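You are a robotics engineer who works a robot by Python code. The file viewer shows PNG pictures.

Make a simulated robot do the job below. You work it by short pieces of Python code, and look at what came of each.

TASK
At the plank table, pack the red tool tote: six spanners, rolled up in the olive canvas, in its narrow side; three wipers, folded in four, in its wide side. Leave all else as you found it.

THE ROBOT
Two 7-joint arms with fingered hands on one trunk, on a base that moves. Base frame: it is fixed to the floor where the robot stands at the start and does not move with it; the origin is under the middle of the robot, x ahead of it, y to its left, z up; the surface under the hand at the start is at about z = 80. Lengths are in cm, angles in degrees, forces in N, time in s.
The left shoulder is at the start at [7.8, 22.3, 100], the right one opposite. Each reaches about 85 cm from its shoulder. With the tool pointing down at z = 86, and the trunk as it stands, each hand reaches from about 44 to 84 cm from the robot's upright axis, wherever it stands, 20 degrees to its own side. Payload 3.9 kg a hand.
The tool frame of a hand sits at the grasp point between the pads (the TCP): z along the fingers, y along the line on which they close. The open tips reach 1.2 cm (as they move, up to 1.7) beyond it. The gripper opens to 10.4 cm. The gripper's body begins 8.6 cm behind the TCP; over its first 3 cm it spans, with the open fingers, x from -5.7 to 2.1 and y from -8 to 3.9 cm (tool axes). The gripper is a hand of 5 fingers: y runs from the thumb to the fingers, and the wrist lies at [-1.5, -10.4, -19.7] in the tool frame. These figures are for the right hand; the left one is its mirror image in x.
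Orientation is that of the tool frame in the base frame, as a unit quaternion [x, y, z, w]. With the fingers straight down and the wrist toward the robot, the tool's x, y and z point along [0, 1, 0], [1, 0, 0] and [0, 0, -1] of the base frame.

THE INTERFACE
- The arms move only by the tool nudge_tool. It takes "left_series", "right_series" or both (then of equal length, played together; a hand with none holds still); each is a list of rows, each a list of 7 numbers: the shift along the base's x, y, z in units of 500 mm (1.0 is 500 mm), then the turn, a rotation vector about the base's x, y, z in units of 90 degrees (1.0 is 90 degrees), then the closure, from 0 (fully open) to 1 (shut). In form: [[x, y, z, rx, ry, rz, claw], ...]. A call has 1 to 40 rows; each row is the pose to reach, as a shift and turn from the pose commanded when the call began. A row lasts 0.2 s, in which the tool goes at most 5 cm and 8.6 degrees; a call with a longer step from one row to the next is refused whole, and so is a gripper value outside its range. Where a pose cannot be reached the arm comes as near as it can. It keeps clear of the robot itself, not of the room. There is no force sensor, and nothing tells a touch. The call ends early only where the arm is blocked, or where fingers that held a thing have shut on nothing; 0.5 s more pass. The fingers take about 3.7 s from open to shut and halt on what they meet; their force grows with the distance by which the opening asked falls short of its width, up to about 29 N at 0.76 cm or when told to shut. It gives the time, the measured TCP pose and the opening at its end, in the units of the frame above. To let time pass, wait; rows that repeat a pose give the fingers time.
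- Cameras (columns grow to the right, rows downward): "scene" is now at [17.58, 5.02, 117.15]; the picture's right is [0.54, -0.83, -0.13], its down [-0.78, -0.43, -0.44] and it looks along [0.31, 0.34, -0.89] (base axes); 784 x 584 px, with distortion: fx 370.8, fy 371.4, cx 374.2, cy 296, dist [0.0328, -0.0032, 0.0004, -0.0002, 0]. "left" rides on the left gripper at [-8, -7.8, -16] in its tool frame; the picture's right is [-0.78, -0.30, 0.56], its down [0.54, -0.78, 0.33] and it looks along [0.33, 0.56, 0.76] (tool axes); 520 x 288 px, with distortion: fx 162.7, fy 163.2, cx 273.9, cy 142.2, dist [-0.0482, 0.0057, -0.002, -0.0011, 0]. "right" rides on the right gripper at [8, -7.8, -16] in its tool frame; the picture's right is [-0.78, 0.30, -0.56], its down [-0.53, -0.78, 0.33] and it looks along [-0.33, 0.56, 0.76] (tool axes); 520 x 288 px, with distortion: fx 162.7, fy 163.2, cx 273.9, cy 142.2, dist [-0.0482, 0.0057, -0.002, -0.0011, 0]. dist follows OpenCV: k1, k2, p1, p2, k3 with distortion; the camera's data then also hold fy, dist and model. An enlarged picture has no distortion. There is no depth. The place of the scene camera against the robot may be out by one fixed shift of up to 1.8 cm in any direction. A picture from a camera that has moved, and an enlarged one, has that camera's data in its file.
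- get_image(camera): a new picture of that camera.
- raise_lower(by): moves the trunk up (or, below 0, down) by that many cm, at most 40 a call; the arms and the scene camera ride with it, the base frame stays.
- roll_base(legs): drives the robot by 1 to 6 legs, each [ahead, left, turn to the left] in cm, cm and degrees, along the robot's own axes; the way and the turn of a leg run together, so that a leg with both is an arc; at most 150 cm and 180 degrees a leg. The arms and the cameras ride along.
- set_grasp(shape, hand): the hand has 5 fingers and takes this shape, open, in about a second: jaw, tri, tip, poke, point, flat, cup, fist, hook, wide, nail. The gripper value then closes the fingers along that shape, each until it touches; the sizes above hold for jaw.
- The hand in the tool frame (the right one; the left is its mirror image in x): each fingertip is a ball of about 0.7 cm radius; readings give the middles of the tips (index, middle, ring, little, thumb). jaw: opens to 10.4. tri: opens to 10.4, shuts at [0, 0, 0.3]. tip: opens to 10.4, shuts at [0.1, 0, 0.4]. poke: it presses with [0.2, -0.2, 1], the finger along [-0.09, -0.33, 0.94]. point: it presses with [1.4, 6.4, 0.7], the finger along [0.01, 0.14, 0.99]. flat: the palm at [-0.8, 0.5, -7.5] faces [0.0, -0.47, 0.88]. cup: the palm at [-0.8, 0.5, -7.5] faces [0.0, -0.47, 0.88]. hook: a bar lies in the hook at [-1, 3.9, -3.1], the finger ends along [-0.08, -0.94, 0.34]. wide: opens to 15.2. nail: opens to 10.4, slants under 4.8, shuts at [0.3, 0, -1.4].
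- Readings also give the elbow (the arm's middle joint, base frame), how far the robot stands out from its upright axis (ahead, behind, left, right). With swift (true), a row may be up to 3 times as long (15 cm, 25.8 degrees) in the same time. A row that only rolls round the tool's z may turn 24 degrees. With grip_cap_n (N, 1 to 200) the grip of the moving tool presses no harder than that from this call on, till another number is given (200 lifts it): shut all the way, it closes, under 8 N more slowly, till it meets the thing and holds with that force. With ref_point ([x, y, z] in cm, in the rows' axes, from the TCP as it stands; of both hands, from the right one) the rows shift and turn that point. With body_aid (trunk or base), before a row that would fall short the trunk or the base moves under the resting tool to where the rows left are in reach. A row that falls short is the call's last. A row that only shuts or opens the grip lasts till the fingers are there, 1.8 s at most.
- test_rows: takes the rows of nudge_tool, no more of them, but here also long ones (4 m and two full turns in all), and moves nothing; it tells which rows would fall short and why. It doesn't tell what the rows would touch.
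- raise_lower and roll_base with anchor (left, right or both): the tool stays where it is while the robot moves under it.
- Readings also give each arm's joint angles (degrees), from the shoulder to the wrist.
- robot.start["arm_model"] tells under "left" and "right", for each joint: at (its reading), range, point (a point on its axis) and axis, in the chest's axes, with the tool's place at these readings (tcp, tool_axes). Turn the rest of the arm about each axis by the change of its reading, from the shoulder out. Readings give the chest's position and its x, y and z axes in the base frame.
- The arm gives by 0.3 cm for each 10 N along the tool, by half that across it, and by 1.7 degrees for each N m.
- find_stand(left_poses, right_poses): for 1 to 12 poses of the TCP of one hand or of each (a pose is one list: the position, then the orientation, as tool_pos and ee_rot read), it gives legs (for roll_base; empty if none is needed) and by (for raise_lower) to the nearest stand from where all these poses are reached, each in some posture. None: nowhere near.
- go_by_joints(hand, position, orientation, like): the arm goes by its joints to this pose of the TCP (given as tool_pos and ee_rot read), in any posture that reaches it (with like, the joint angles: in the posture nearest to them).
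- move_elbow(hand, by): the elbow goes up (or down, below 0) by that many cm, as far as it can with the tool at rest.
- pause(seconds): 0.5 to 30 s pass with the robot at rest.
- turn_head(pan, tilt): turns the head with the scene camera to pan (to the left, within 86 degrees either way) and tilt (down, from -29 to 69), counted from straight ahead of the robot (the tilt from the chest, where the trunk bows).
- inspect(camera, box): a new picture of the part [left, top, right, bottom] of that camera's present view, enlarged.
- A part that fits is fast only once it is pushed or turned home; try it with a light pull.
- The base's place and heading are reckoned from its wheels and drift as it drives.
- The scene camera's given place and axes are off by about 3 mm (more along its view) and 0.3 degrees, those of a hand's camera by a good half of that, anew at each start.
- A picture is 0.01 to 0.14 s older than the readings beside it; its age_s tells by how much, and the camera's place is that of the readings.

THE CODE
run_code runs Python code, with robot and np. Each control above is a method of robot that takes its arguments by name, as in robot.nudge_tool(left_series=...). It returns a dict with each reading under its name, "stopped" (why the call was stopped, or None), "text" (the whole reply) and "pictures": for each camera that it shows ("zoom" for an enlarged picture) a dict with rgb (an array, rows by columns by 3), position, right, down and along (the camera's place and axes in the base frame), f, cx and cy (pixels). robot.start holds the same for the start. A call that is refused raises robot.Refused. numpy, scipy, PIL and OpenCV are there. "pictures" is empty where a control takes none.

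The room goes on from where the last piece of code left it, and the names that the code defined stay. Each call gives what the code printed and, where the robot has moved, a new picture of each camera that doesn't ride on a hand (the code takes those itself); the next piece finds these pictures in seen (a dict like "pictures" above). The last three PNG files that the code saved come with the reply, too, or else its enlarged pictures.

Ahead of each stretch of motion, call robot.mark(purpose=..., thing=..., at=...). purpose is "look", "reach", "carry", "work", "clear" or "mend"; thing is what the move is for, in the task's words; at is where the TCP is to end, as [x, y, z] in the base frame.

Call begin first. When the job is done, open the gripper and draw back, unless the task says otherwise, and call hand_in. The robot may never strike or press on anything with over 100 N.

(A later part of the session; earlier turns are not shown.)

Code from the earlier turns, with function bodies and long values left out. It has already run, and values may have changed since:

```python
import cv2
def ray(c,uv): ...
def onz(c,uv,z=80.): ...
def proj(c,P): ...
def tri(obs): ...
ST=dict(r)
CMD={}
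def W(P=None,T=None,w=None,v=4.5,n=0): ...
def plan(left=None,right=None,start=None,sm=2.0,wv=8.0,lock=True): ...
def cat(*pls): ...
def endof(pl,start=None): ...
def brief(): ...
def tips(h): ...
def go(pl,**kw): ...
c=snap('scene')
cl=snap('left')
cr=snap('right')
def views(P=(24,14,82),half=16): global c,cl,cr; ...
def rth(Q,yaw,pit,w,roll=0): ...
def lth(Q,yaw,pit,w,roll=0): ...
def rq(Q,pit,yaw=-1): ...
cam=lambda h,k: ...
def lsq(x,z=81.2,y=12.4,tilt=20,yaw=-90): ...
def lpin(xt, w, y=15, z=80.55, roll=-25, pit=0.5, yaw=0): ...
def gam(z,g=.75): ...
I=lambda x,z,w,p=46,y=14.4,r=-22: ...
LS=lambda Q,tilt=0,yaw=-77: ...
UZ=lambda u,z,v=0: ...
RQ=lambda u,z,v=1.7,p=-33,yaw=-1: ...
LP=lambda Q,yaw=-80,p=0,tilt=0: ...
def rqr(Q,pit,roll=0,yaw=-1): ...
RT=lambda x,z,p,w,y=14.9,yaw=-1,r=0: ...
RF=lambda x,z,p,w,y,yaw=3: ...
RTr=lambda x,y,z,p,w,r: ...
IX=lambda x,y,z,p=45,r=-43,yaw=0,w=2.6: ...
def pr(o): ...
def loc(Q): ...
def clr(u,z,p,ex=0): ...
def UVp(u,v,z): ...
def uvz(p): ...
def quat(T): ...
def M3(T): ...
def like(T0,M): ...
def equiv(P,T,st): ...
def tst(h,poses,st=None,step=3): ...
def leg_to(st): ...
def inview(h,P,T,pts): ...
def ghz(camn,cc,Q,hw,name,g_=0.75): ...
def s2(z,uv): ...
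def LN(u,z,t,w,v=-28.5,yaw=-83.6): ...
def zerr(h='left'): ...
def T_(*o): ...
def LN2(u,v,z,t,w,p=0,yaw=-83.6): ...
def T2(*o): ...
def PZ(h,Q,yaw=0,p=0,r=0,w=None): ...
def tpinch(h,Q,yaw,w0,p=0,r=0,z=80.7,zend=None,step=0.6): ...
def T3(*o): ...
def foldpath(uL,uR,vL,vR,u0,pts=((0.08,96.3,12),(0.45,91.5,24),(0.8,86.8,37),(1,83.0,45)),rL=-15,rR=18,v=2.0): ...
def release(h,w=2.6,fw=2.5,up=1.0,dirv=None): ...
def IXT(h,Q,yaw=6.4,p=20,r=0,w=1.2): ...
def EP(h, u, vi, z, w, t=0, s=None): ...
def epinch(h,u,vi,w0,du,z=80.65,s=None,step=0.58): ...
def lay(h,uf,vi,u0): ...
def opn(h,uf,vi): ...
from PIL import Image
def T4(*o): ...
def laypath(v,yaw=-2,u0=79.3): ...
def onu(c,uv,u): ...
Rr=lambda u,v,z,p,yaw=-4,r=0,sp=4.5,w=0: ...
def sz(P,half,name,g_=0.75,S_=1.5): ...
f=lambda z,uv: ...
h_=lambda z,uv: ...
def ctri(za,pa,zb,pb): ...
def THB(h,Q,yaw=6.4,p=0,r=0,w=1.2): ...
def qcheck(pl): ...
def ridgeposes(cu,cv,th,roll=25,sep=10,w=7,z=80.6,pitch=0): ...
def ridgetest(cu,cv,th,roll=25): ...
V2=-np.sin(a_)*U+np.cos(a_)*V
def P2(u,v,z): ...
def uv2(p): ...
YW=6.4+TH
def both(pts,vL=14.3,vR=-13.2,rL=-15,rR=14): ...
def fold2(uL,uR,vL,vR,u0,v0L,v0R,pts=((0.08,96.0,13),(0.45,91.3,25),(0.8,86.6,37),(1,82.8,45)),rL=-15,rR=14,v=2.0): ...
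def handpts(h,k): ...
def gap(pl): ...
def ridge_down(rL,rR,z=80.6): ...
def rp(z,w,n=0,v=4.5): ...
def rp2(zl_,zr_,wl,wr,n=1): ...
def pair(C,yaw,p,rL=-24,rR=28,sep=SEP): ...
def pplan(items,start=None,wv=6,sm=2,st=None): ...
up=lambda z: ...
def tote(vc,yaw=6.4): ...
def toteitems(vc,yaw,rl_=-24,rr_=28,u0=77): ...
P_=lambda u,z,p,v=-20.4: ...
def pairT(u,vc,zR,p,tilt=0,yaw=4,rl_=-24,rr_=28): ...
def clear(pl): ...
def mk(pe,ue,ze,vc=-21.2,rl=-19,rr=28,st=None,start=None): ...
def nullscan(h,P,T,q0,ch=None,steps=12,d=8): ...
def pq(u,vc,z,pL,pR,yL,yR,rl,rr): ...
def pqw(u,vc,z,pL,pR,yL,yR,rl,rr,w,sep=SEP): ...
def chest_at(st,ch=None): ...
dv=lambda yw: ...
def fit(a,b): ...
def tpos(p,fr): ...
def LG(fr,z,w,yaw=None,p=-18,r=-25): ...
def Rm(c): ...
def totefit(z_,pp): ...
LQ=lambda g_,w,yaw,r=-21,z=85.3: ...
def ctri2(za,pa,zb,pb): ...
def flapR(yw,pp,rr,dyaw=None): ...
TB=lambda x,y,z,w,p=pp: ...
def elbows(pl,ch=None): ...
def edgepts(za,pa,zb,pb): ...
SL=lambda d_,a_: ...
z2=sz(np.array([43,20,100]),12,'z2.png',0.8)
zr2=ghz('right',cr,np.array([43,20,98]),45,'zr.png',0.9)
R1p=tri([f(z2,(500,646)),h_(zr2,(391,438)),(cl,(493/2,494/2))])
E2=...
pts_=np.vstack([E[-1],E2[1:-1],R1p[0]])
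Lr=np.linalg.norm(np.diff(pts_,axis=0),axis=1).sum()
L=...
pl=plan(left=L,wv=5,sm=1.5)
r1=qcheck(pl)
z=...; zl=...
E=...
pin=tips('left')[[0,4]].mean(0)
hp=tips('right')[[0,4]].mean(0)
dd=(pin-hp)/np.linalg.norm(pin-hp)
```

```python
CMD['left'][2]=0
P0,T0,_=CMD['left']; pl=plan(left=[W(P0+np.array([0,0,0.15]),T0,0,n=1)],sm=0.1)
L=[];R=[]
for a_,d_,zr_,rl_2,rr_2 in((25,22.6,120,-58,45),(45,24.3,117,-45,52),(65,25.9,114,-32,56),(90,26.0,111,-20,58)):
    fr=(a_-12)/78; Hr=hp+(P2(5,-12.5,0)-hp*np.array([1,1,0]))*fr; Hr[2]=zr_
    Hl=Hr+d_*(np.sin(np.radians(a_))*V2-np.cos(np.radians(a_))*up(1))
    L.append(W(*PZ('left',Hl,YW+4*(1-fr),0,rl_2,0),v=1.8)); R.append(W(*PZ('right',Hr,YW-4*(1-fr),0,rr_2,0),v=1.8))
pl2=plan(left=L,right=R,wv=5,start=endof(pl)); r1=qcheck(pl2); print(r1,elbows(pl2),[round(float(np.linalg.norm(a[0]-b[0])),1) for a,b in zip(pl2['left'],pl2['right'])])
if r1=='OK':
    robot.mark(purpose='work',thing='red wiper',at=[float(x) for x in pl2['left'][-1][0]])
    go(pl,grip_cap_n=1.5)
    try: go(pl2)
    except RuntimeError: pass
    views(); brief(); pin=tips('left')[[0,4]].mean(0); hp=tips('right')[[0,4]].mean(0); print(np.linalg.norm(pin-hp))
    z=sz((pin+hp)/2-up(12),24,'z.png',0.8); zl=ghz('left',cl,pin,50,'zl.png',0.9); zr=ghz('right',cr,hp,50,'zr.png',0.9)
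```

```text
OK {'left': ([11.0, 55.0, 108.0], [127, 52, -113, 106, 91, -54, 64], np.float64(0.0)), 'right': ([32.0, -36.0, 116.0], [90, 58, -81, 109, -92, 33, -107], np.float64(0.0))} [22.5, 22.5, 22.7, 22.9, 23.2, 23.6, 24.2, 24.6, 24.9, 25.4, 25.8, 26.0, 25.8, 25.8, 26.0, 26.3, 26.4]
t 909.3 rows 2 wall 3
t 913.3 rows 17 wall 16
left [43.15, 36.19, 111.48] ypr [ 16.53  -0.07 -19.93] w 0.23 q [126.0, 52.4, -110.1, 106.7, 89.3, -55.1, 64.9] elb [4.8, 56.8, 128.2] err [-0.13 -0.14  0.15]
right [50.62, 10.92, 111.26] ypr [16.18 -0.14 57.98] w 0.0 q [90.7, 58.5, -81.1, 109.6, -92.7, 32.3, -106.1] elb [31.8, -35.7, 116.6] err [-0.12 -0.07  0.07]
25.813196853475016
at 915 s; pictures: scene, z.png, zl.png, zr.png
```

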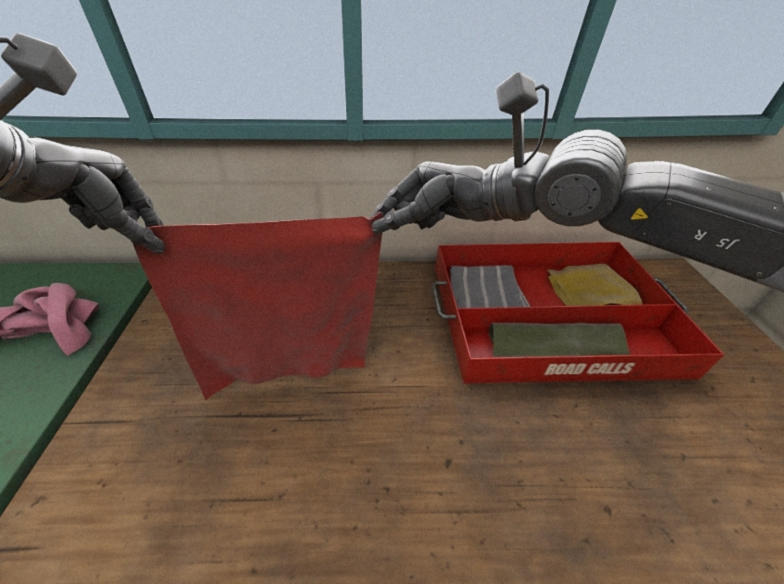

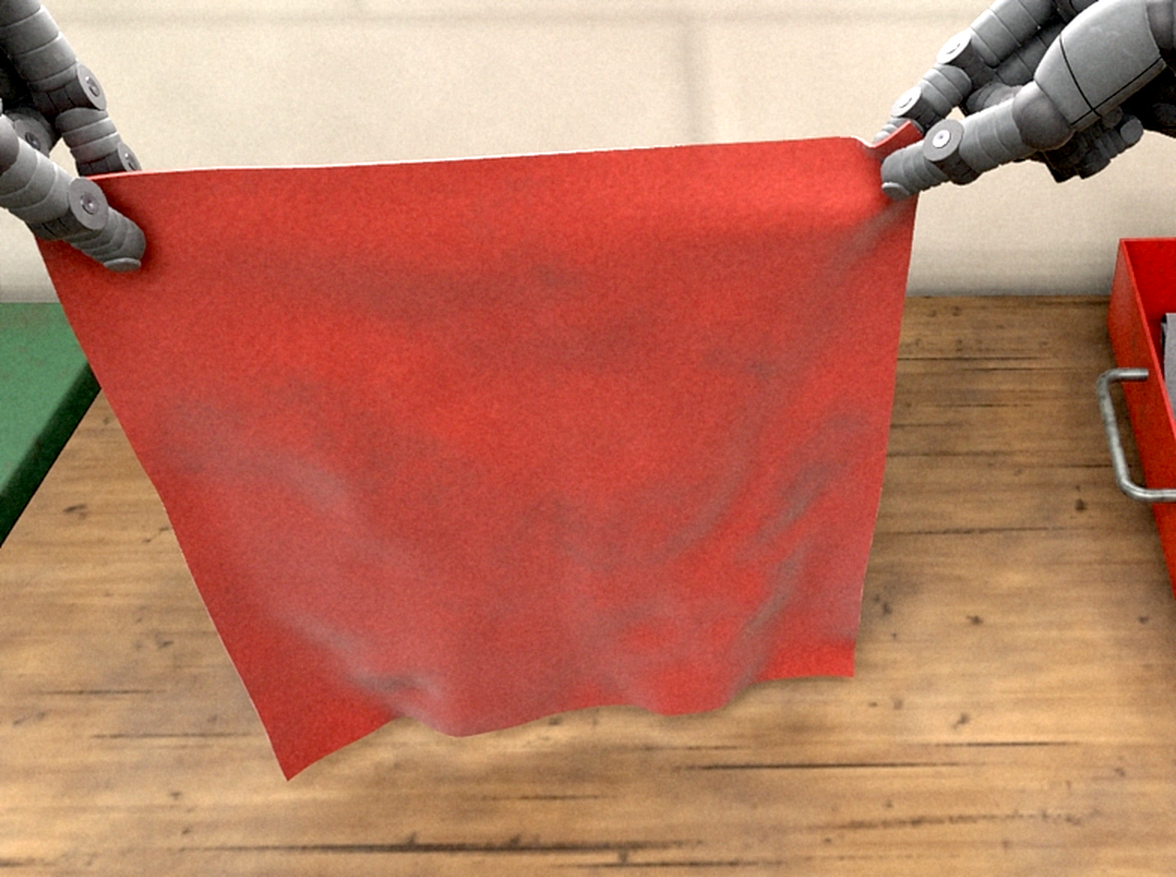

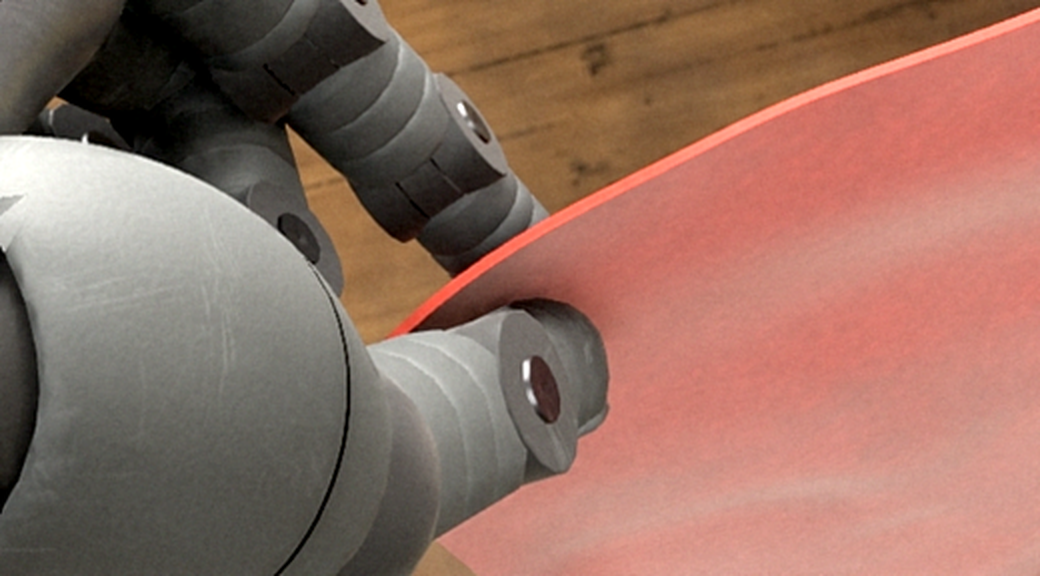

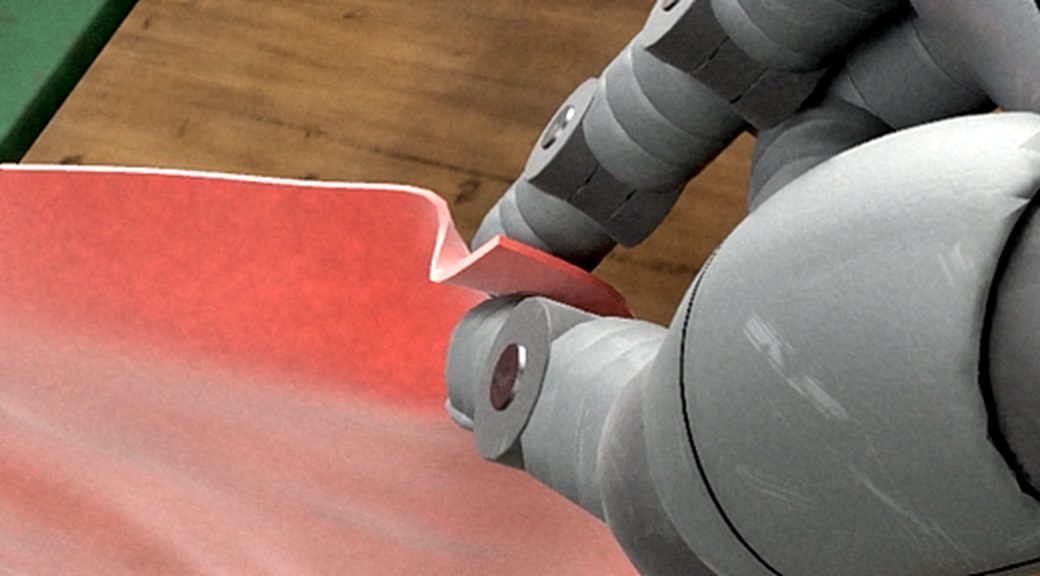

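```python
Image.fromarray(np.vstack([cv2.resize(cl['rgb'],None,fx=2,fy=2,interpolation=cv2.INTER_CUBIC),cv2.resize(cr['rgb'],None,fx=2,fy=2,interpolation=cv2.INTER_CUBIC)])).save('h.png')
for p in[(288,780),(853,676),(460,736)]: print([uv2(onz(z,np.array(p)/1.5,zz)).tolist() for zz in(80,82,84)])
zl2=ghz('right',cr,pin,30,'zl2.png',0.9); z3=sz(pin,6,'z3.png',0.8); print(uv2(pin),uv2(hp))
```

```text
[[4.41, 17.34, 80.0], [2.98, 16.57, 82.0], [1.55, 15.79, 84.0]]
[[5.67, -10.41, 80.0], [4.2, -10.2, 82.0], [2.72, -9.99, 84.0]]
[[5.51, 9.34, 80.0], [4.04, 8.85, 82.0], [2.57, 8.35, 84.0]]
[  4.86  13.32 111.27] [  4.89 -12.5  111.15]
at 915 s; pictures: h.png, zl2.png, z3.png
```

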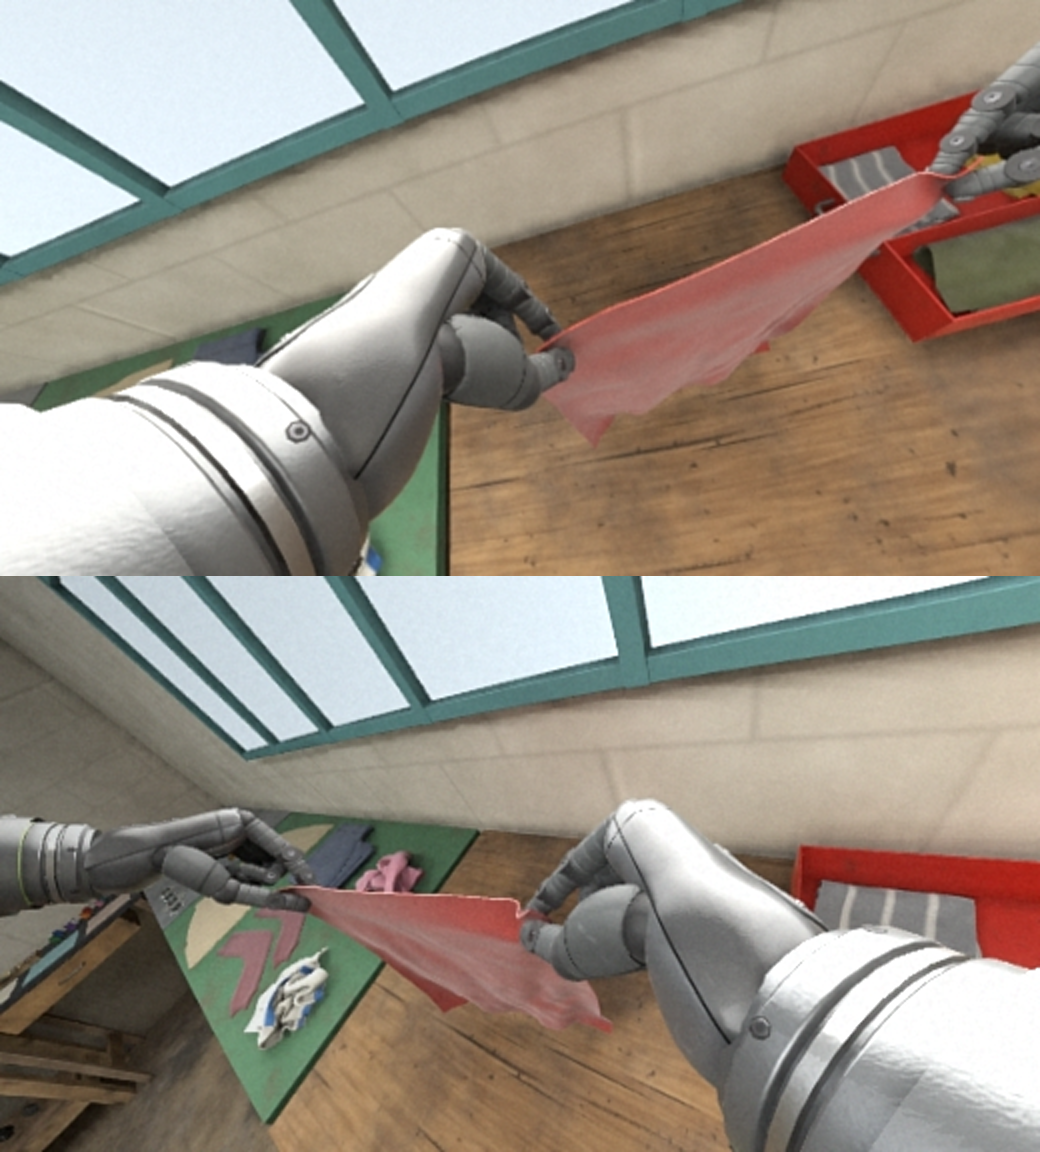

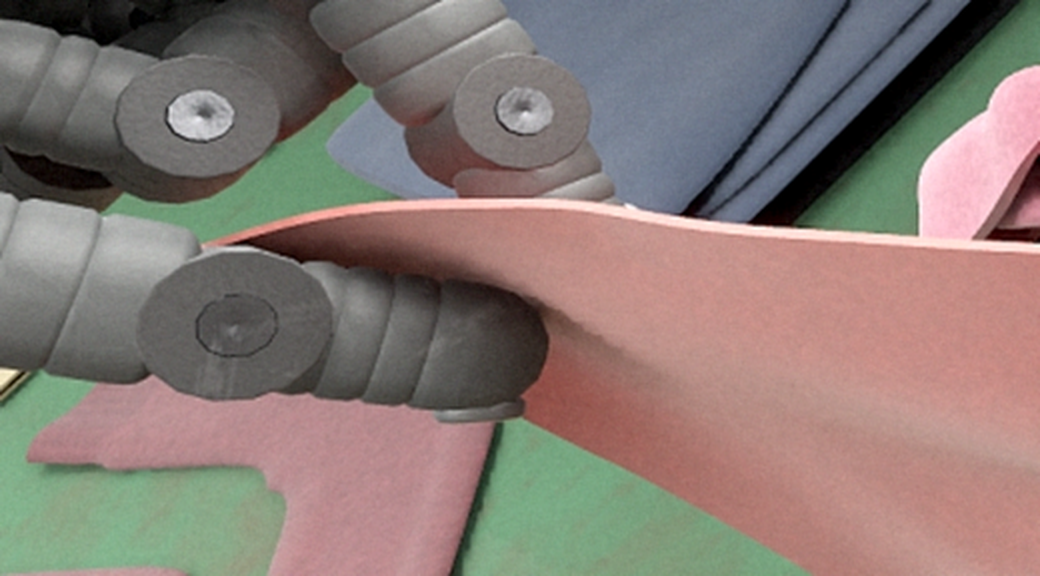

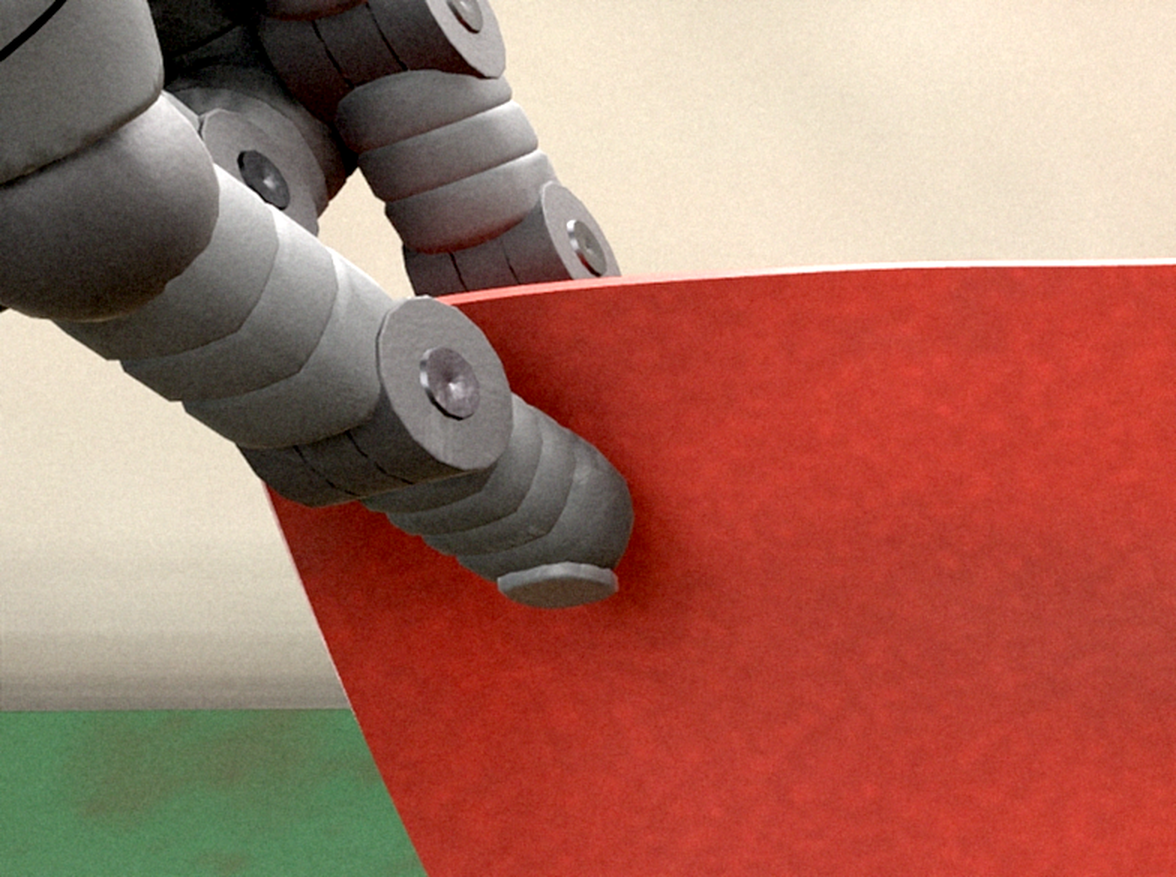

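```python
for nm,o in dict(BL=[f(z,(288,780)),(cl,(596/2,446/2)),(cr,(444/2,(1010-576)/2))],BR=[f(z,(853,676)),(cl,(770/2,348/2)),(cr,(612/2,(1031-576)/2))]).items():
    p,e=tri(o); print(nm,uv2(p),np.round(e,2),np.linalg.norm(p-pin),np.linalg.norm(p-hp))
```

```text
BL [ 2.18 16.11 82.94] [0.12 0.07 0.11] 28.5941706746332 40.2702691543208
BR [  5.31 -10.41  81.08] [0.36 0.32 0.23] 38.396257798084534 30.144570521382235
at 915 s; pictures: none, as the robot has not moved
```

```python
print('table left edge',[uv2(onz(c,np.array(p),79.8)).tolist() for p in((162,266),(80,388),(2,510))])
pl1=plan(left=[W(*PZ('left',P2(5,14.6,110.8),YW,0,-17,0),v=0.6)],sm=1)
s1=endof(pl1)
pl2=plan(right=[W(*PZ('right',P2(5,-12.0,111.3),YW,0,52,0),v=0.6)],sm=1,start=s1)
s2=endof(pl2,s1)
pl3=plan(left=[W(*PZ('left',P2(11.5,13.9,109.7),YW,0,-15,0),v=1.5)],right=[W(*PZ('right',P2(11.5,-12.7,111.0),YW,0,18,0),v=1.5)],wv=5,start=s2)
print(qcheck(pl1),qcheck(cat({'left':pl1['left']+[pl1['left'][-1]]*len(pl2['right']),'right':[CMD['right']]*len(pl1['left'])+pl2['right']},pl3)))
robot.mark(purpose='work',thing='red wiper',at=[float(x) for x in pl3['left'][-1][0]])
go(pl1); go(pl2,grip_cap_n=2.5); go(pl3,grip_cap_n=2.5)
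views(); brief(); pin=tips('left')[[0,4]].mean(0); hp=tips('right')[[0,4]].mean(0); print(np.linalg.norm(pin-hp))
z=sz((pin+hp)/2-up(12),24,'z.png',0.8); zr=ghz('right',cr,hp,50,'zr.png',0.9)
```

```text
table left edge [[44.43, 33.07, 79.8], [10.47, 38.74, 79.8], [-8.36, 41.17, 79.8]]
OK OK
t 916.2 rows 3 wall 3
t 917.3 rows 3 wall 4
t 919.5 rows 9 wall 9
left [49.29, 38.46, 110.16] ypr [ 16.32   0.1  -15.02] w 0.29 q [121.5, 43.4, -110.5, 91.4, 91.0, -54.8, 55.9] elb [9.7, 54.4, 128.4] err [-0.12 -0.06  0.12]
right [56.85, 12.75, 111.37] ypr [16.35 -0.18 17.81] w 0.0 q [107.3, 36.3, -88.5, 89.5, -100.4, 65.9, -117.1] elb [36.8, -24.7, 124.0] err [-0.13 -0.06  0.04]
26.439024126546215
at 921 s; pictures: scene, h.png, z.png, zr.png
```

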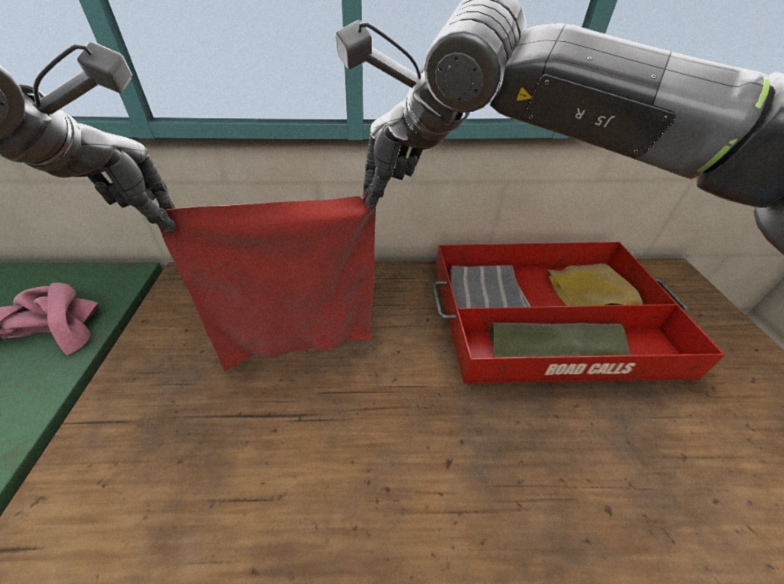

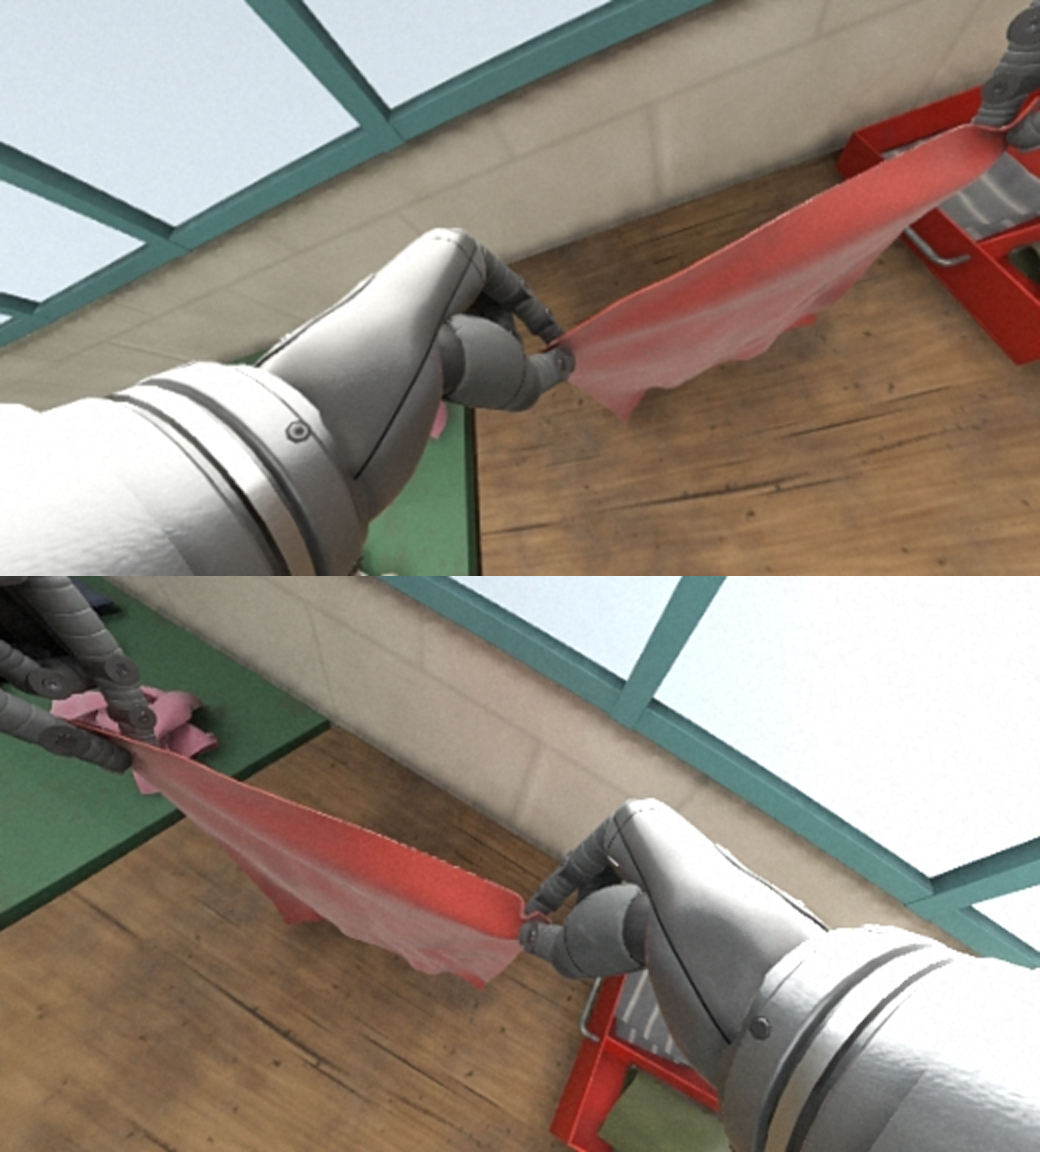

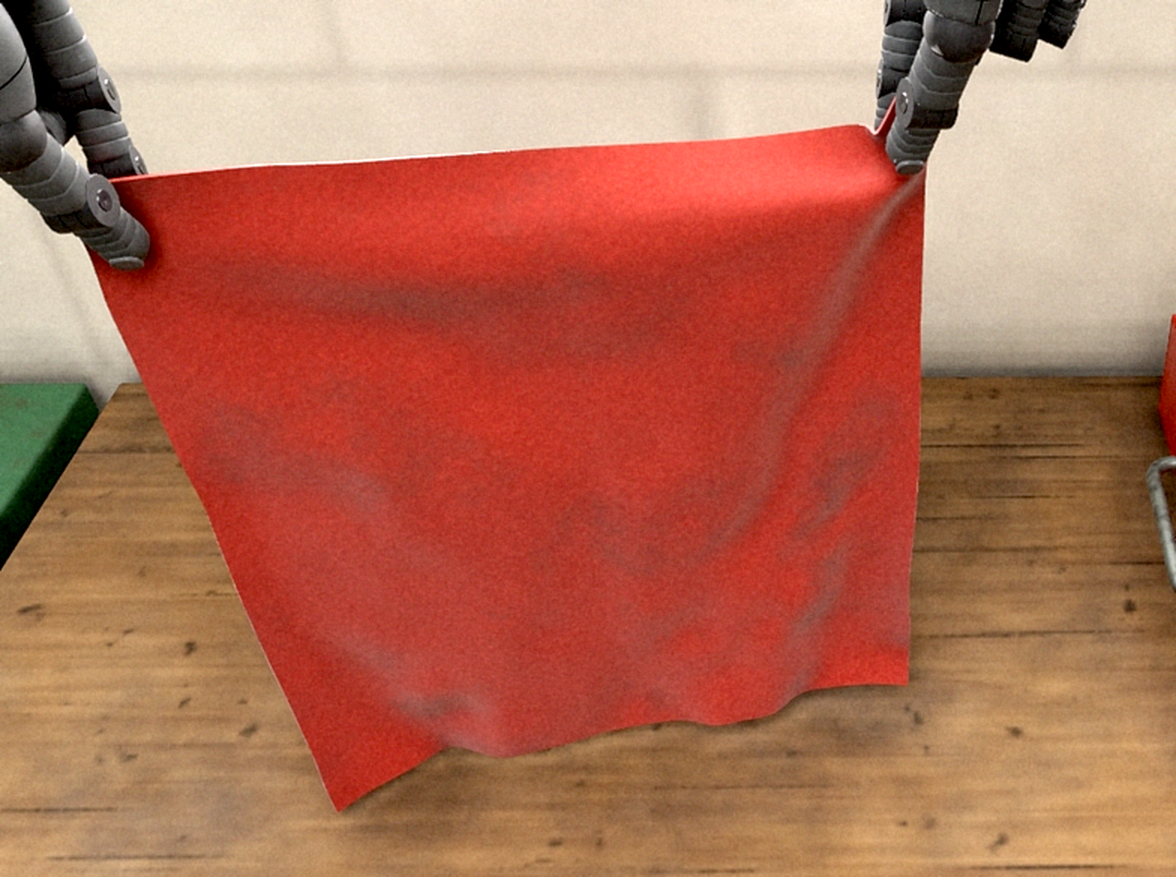

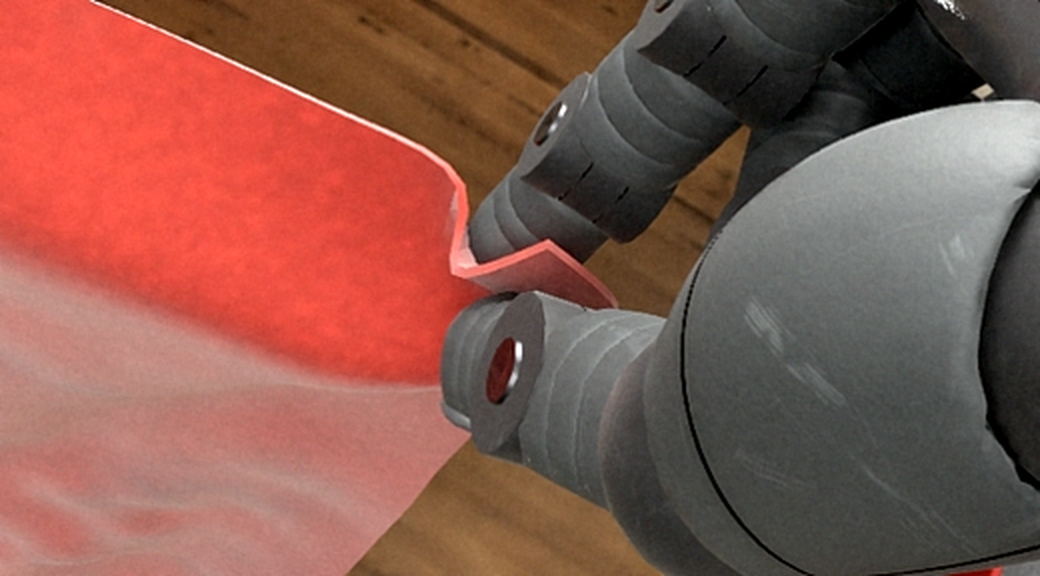

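```python
def both2(pts,vL=13.9,vR=-12.6,rL=-15,rR=16,dz=1.6):
    L=[W(*PZ('left',P2(u,vL,z_),YW,p,rL,0),v=sp) for u,z_,p,sp in pts]
    R=[W(*PZ('right',P2(u,vR,z_+dz),YW,p,rR,0),v=sp) for u,z_,p,sp in pts]
    return plan(left=L,right=R,wv=5)
pl=both2([(10.6,107.6,0,1.2),(5.5,106.6,1,1.5),(1.5,104.4,4,1.6),(-3,101.5,7,1.8),(-5.8,99.4,9,1.6)]); r1=qcheck(pl); print(r1,elbows(pl))
if r1=='OK':
    robot.mark(purpose='work',thing='red wiper',at=[float(x) for x in pl['left'][-1][0]])
    go(pl,grip_cap_n=6); views(); brief()
    zl=ghz('left',cl,P2(4,2,81),80,'zl.png',0.9); zr=ghz('right',cr,P2(4,-2,81),80,'zr.png',0.9)
```

```text
OK {'left': ([2.0, 59.0, 125.0], [122, 59, -118, 127, 77, -57, 79], np.float64(0.0)), 'right': ([35.0, -31.0, 121.0], [103, 48, -93, 125, -107, 71, -92], np.float64(0.0))}
t 925.4 rows 16 wall 15
left [32.71, 33.6, 99.83] ypr [ 16.41   9.04 -15.08] w 0.2 q [121.3, 59.4, -117.1, 127.8, 76.8, -57.8, 79.4] elb [2.3, 58.7, 124.9] err [-0.15 -0.05  0.1 ]
right [40.27, 7.97, 101.36] ypr [16.22  8.81 15.92] w 0.0 q [103.6, 48.6, -93.6, 126.0, -107.3, 70.8, -92.2] elb [34.6, -31.1, 121.3] err [-0.13 -0.08  0.03]
at 926 s; pictures: scene, h.png, zl.png, zr.png
```

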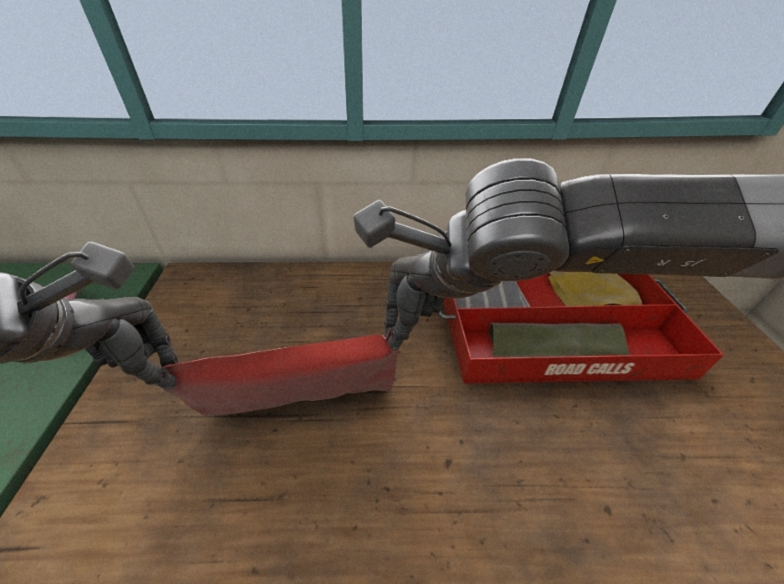

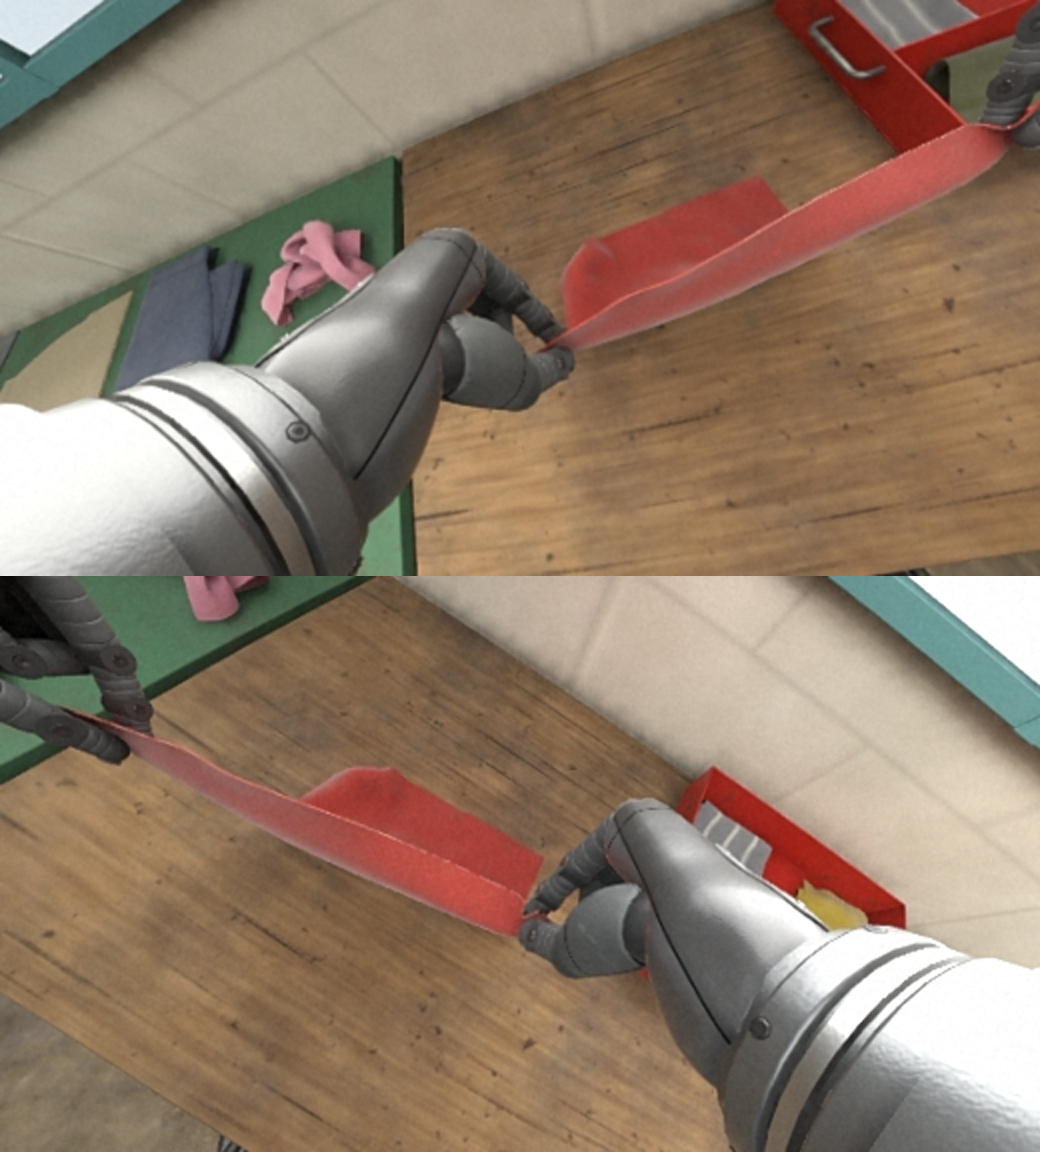

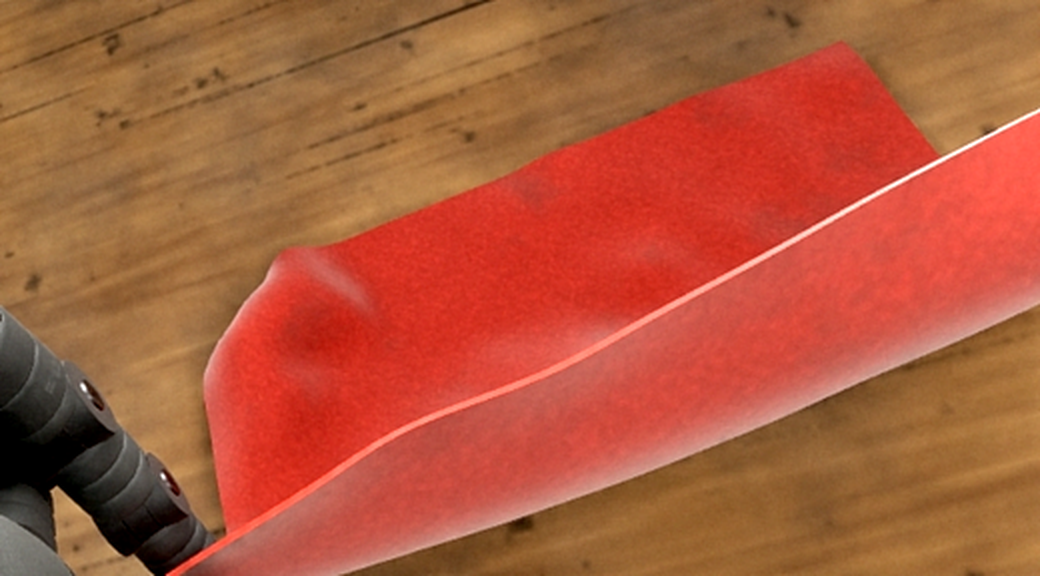

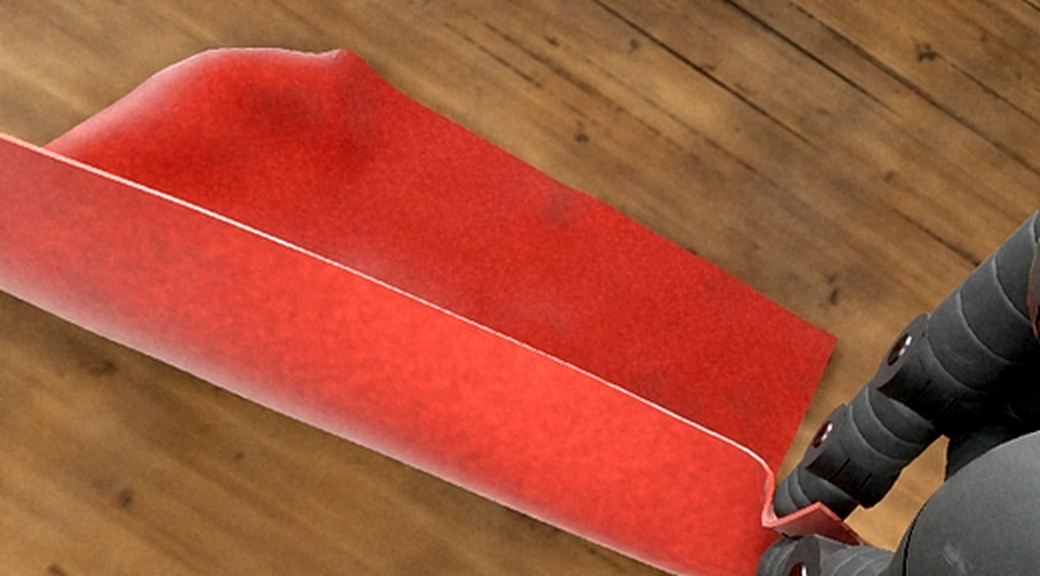

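```python
pl=both2([(-1,104,6,2.2),(6,109.8,2,2.2),(13,111.8,0,2.0)],dz=0.0); r1=qcheck(pl); print(r1,elbows(pl))
if r1=='OK':
    robot.mark(purpose='mend',thing='red wiper',at=[float(x) for x in pl['left'][-1][0]])
    go(pl); views(); pin=tips('left')[[0,4]].mean(0); hp=tips('right')[[0,4]].mean(0); print(np.linalg.norm(pin-hp))
    z=sz((pin+hp)/2-up(14),22,'z.png',0.8)
```

```text
OK {'left': ([2.0, 58.0, 125.0], [121, 41, -109, 85, 94, -56, 51], np.float64(0.0)), 'right': ([35.0, -31.0, 121.0], [108, 33, -89, 83, -99, 67, -121], np.float64(0.0))}
t 929.7 rows 13 wall 16
26.406030389847558
at 930 s; pictures: scene, h.png, z.png
```

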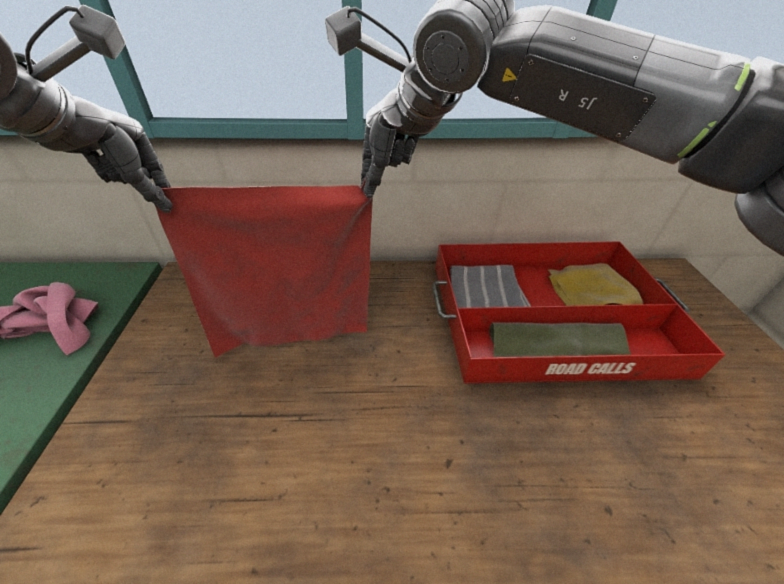

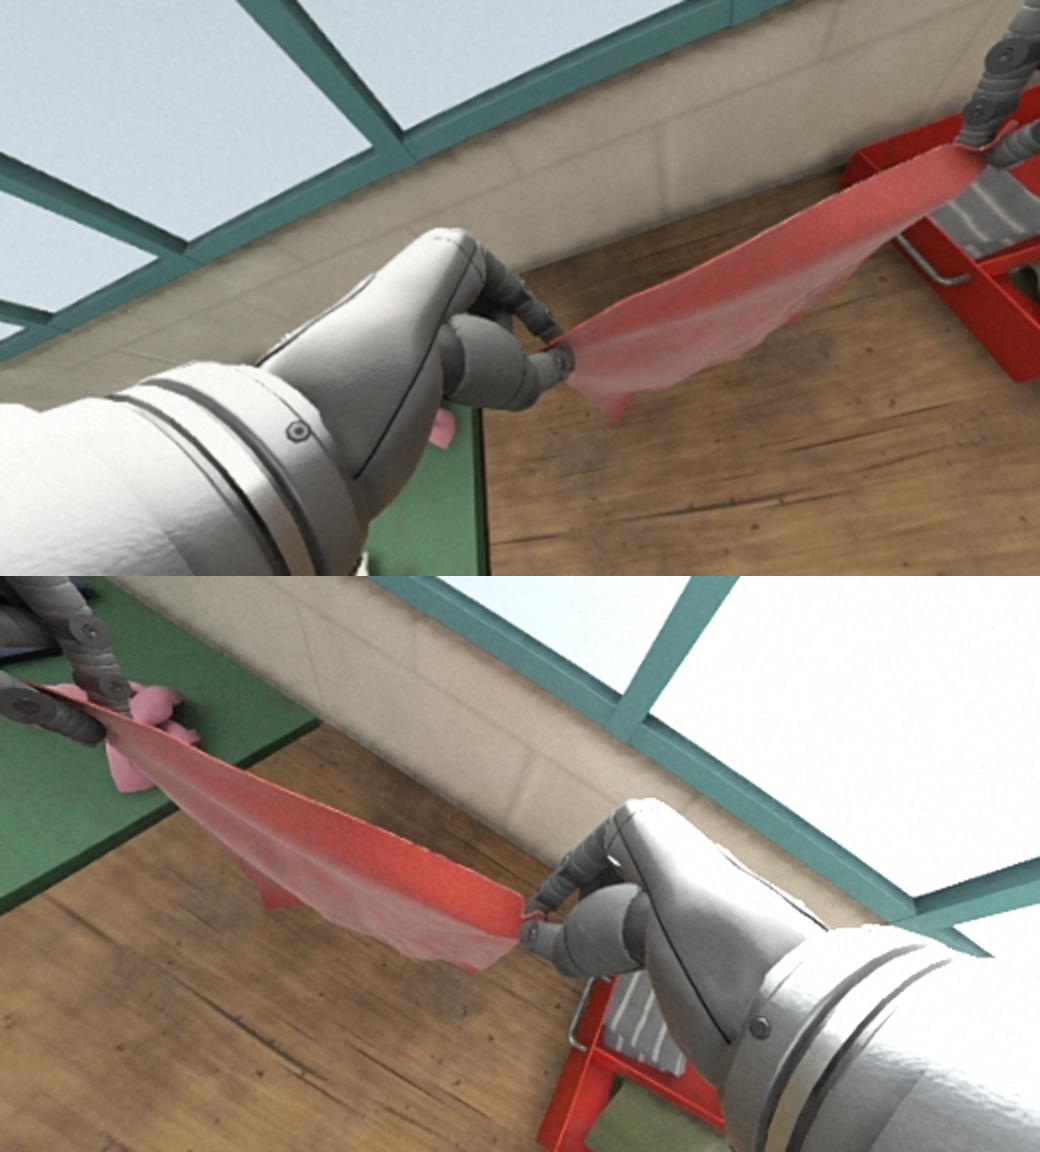

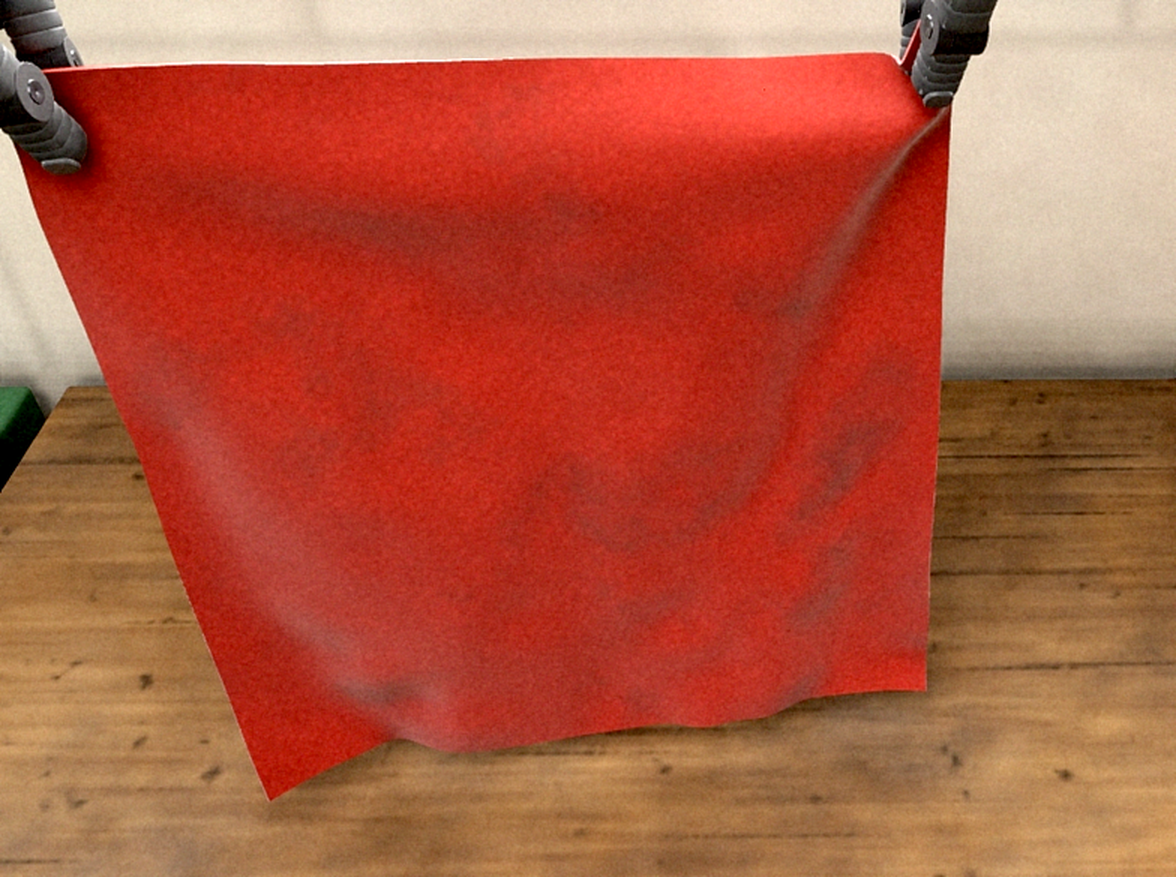

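```python
def sweep(seq,u0,z0L,z0R,vL=13.9,vR=-12.6,rL=-15,rR=16):
    pl={'left':[],'right':[]}
    for du,dzl,dzr,p in seq:
        pl['left'].append(list(PZ('left',P2(u0+du,vL,z0L+dzl),YW,p,rL,0))); pl['right'].append(list(PZ('right',P2(u0+du,vR,z0R+dzr),YW,p,rR,0)))
    return pl
seq=[(-4.5,-2,-1.7,1),(-10.5,-5.6,-4.8,4),(-15.5,-9,-7.8,6.5),(-18.2,-11.3,-9.8,8.5),(-18.9,-12.3,-10.7,9),(-18.9,-12.3,-10.7,9)]
pl=sweep(seq,13,111.8,111.8); r1=qcheck(pl); print(r1)
if r1=='OK':
    robot.mark(purpose='work',thing='red wiper',at=[float(x) for x in pl['left'][-1][0]])
    go(pl,swift=True); views(); brief()
    zl=ghz('left',cl,P2(4,2,81),80,'zl.png',0.9); zr=ghz('right',cr,P2(4,-2,81),80,'zr.png',0.9)
```

```text
OK
t 934.0 rows 6 wall 7
left [32.62, 33.57, 99.88] ypr [ 16.67   8.99 -15.  ] w 0.2 q [122.2, 59.3, -117.8, 128.2, 76.8, -57.7, 79.9] elb [2.3, 58.6, 125.1] err [-0.15 -0.05  0.05]
right [40.21, 7.91, 101.45] ypr [16.23  8.88 16.01] w 0.0 q [104.4, 48.7, -94.0, 126.1, -106.8, 70.6, -92.1] elb [34.5, -31.1, 121.5] err [-0.09 -0.11  0.02]
at 935 s; pictures: scene, h.png, zl.png, zr.png
```

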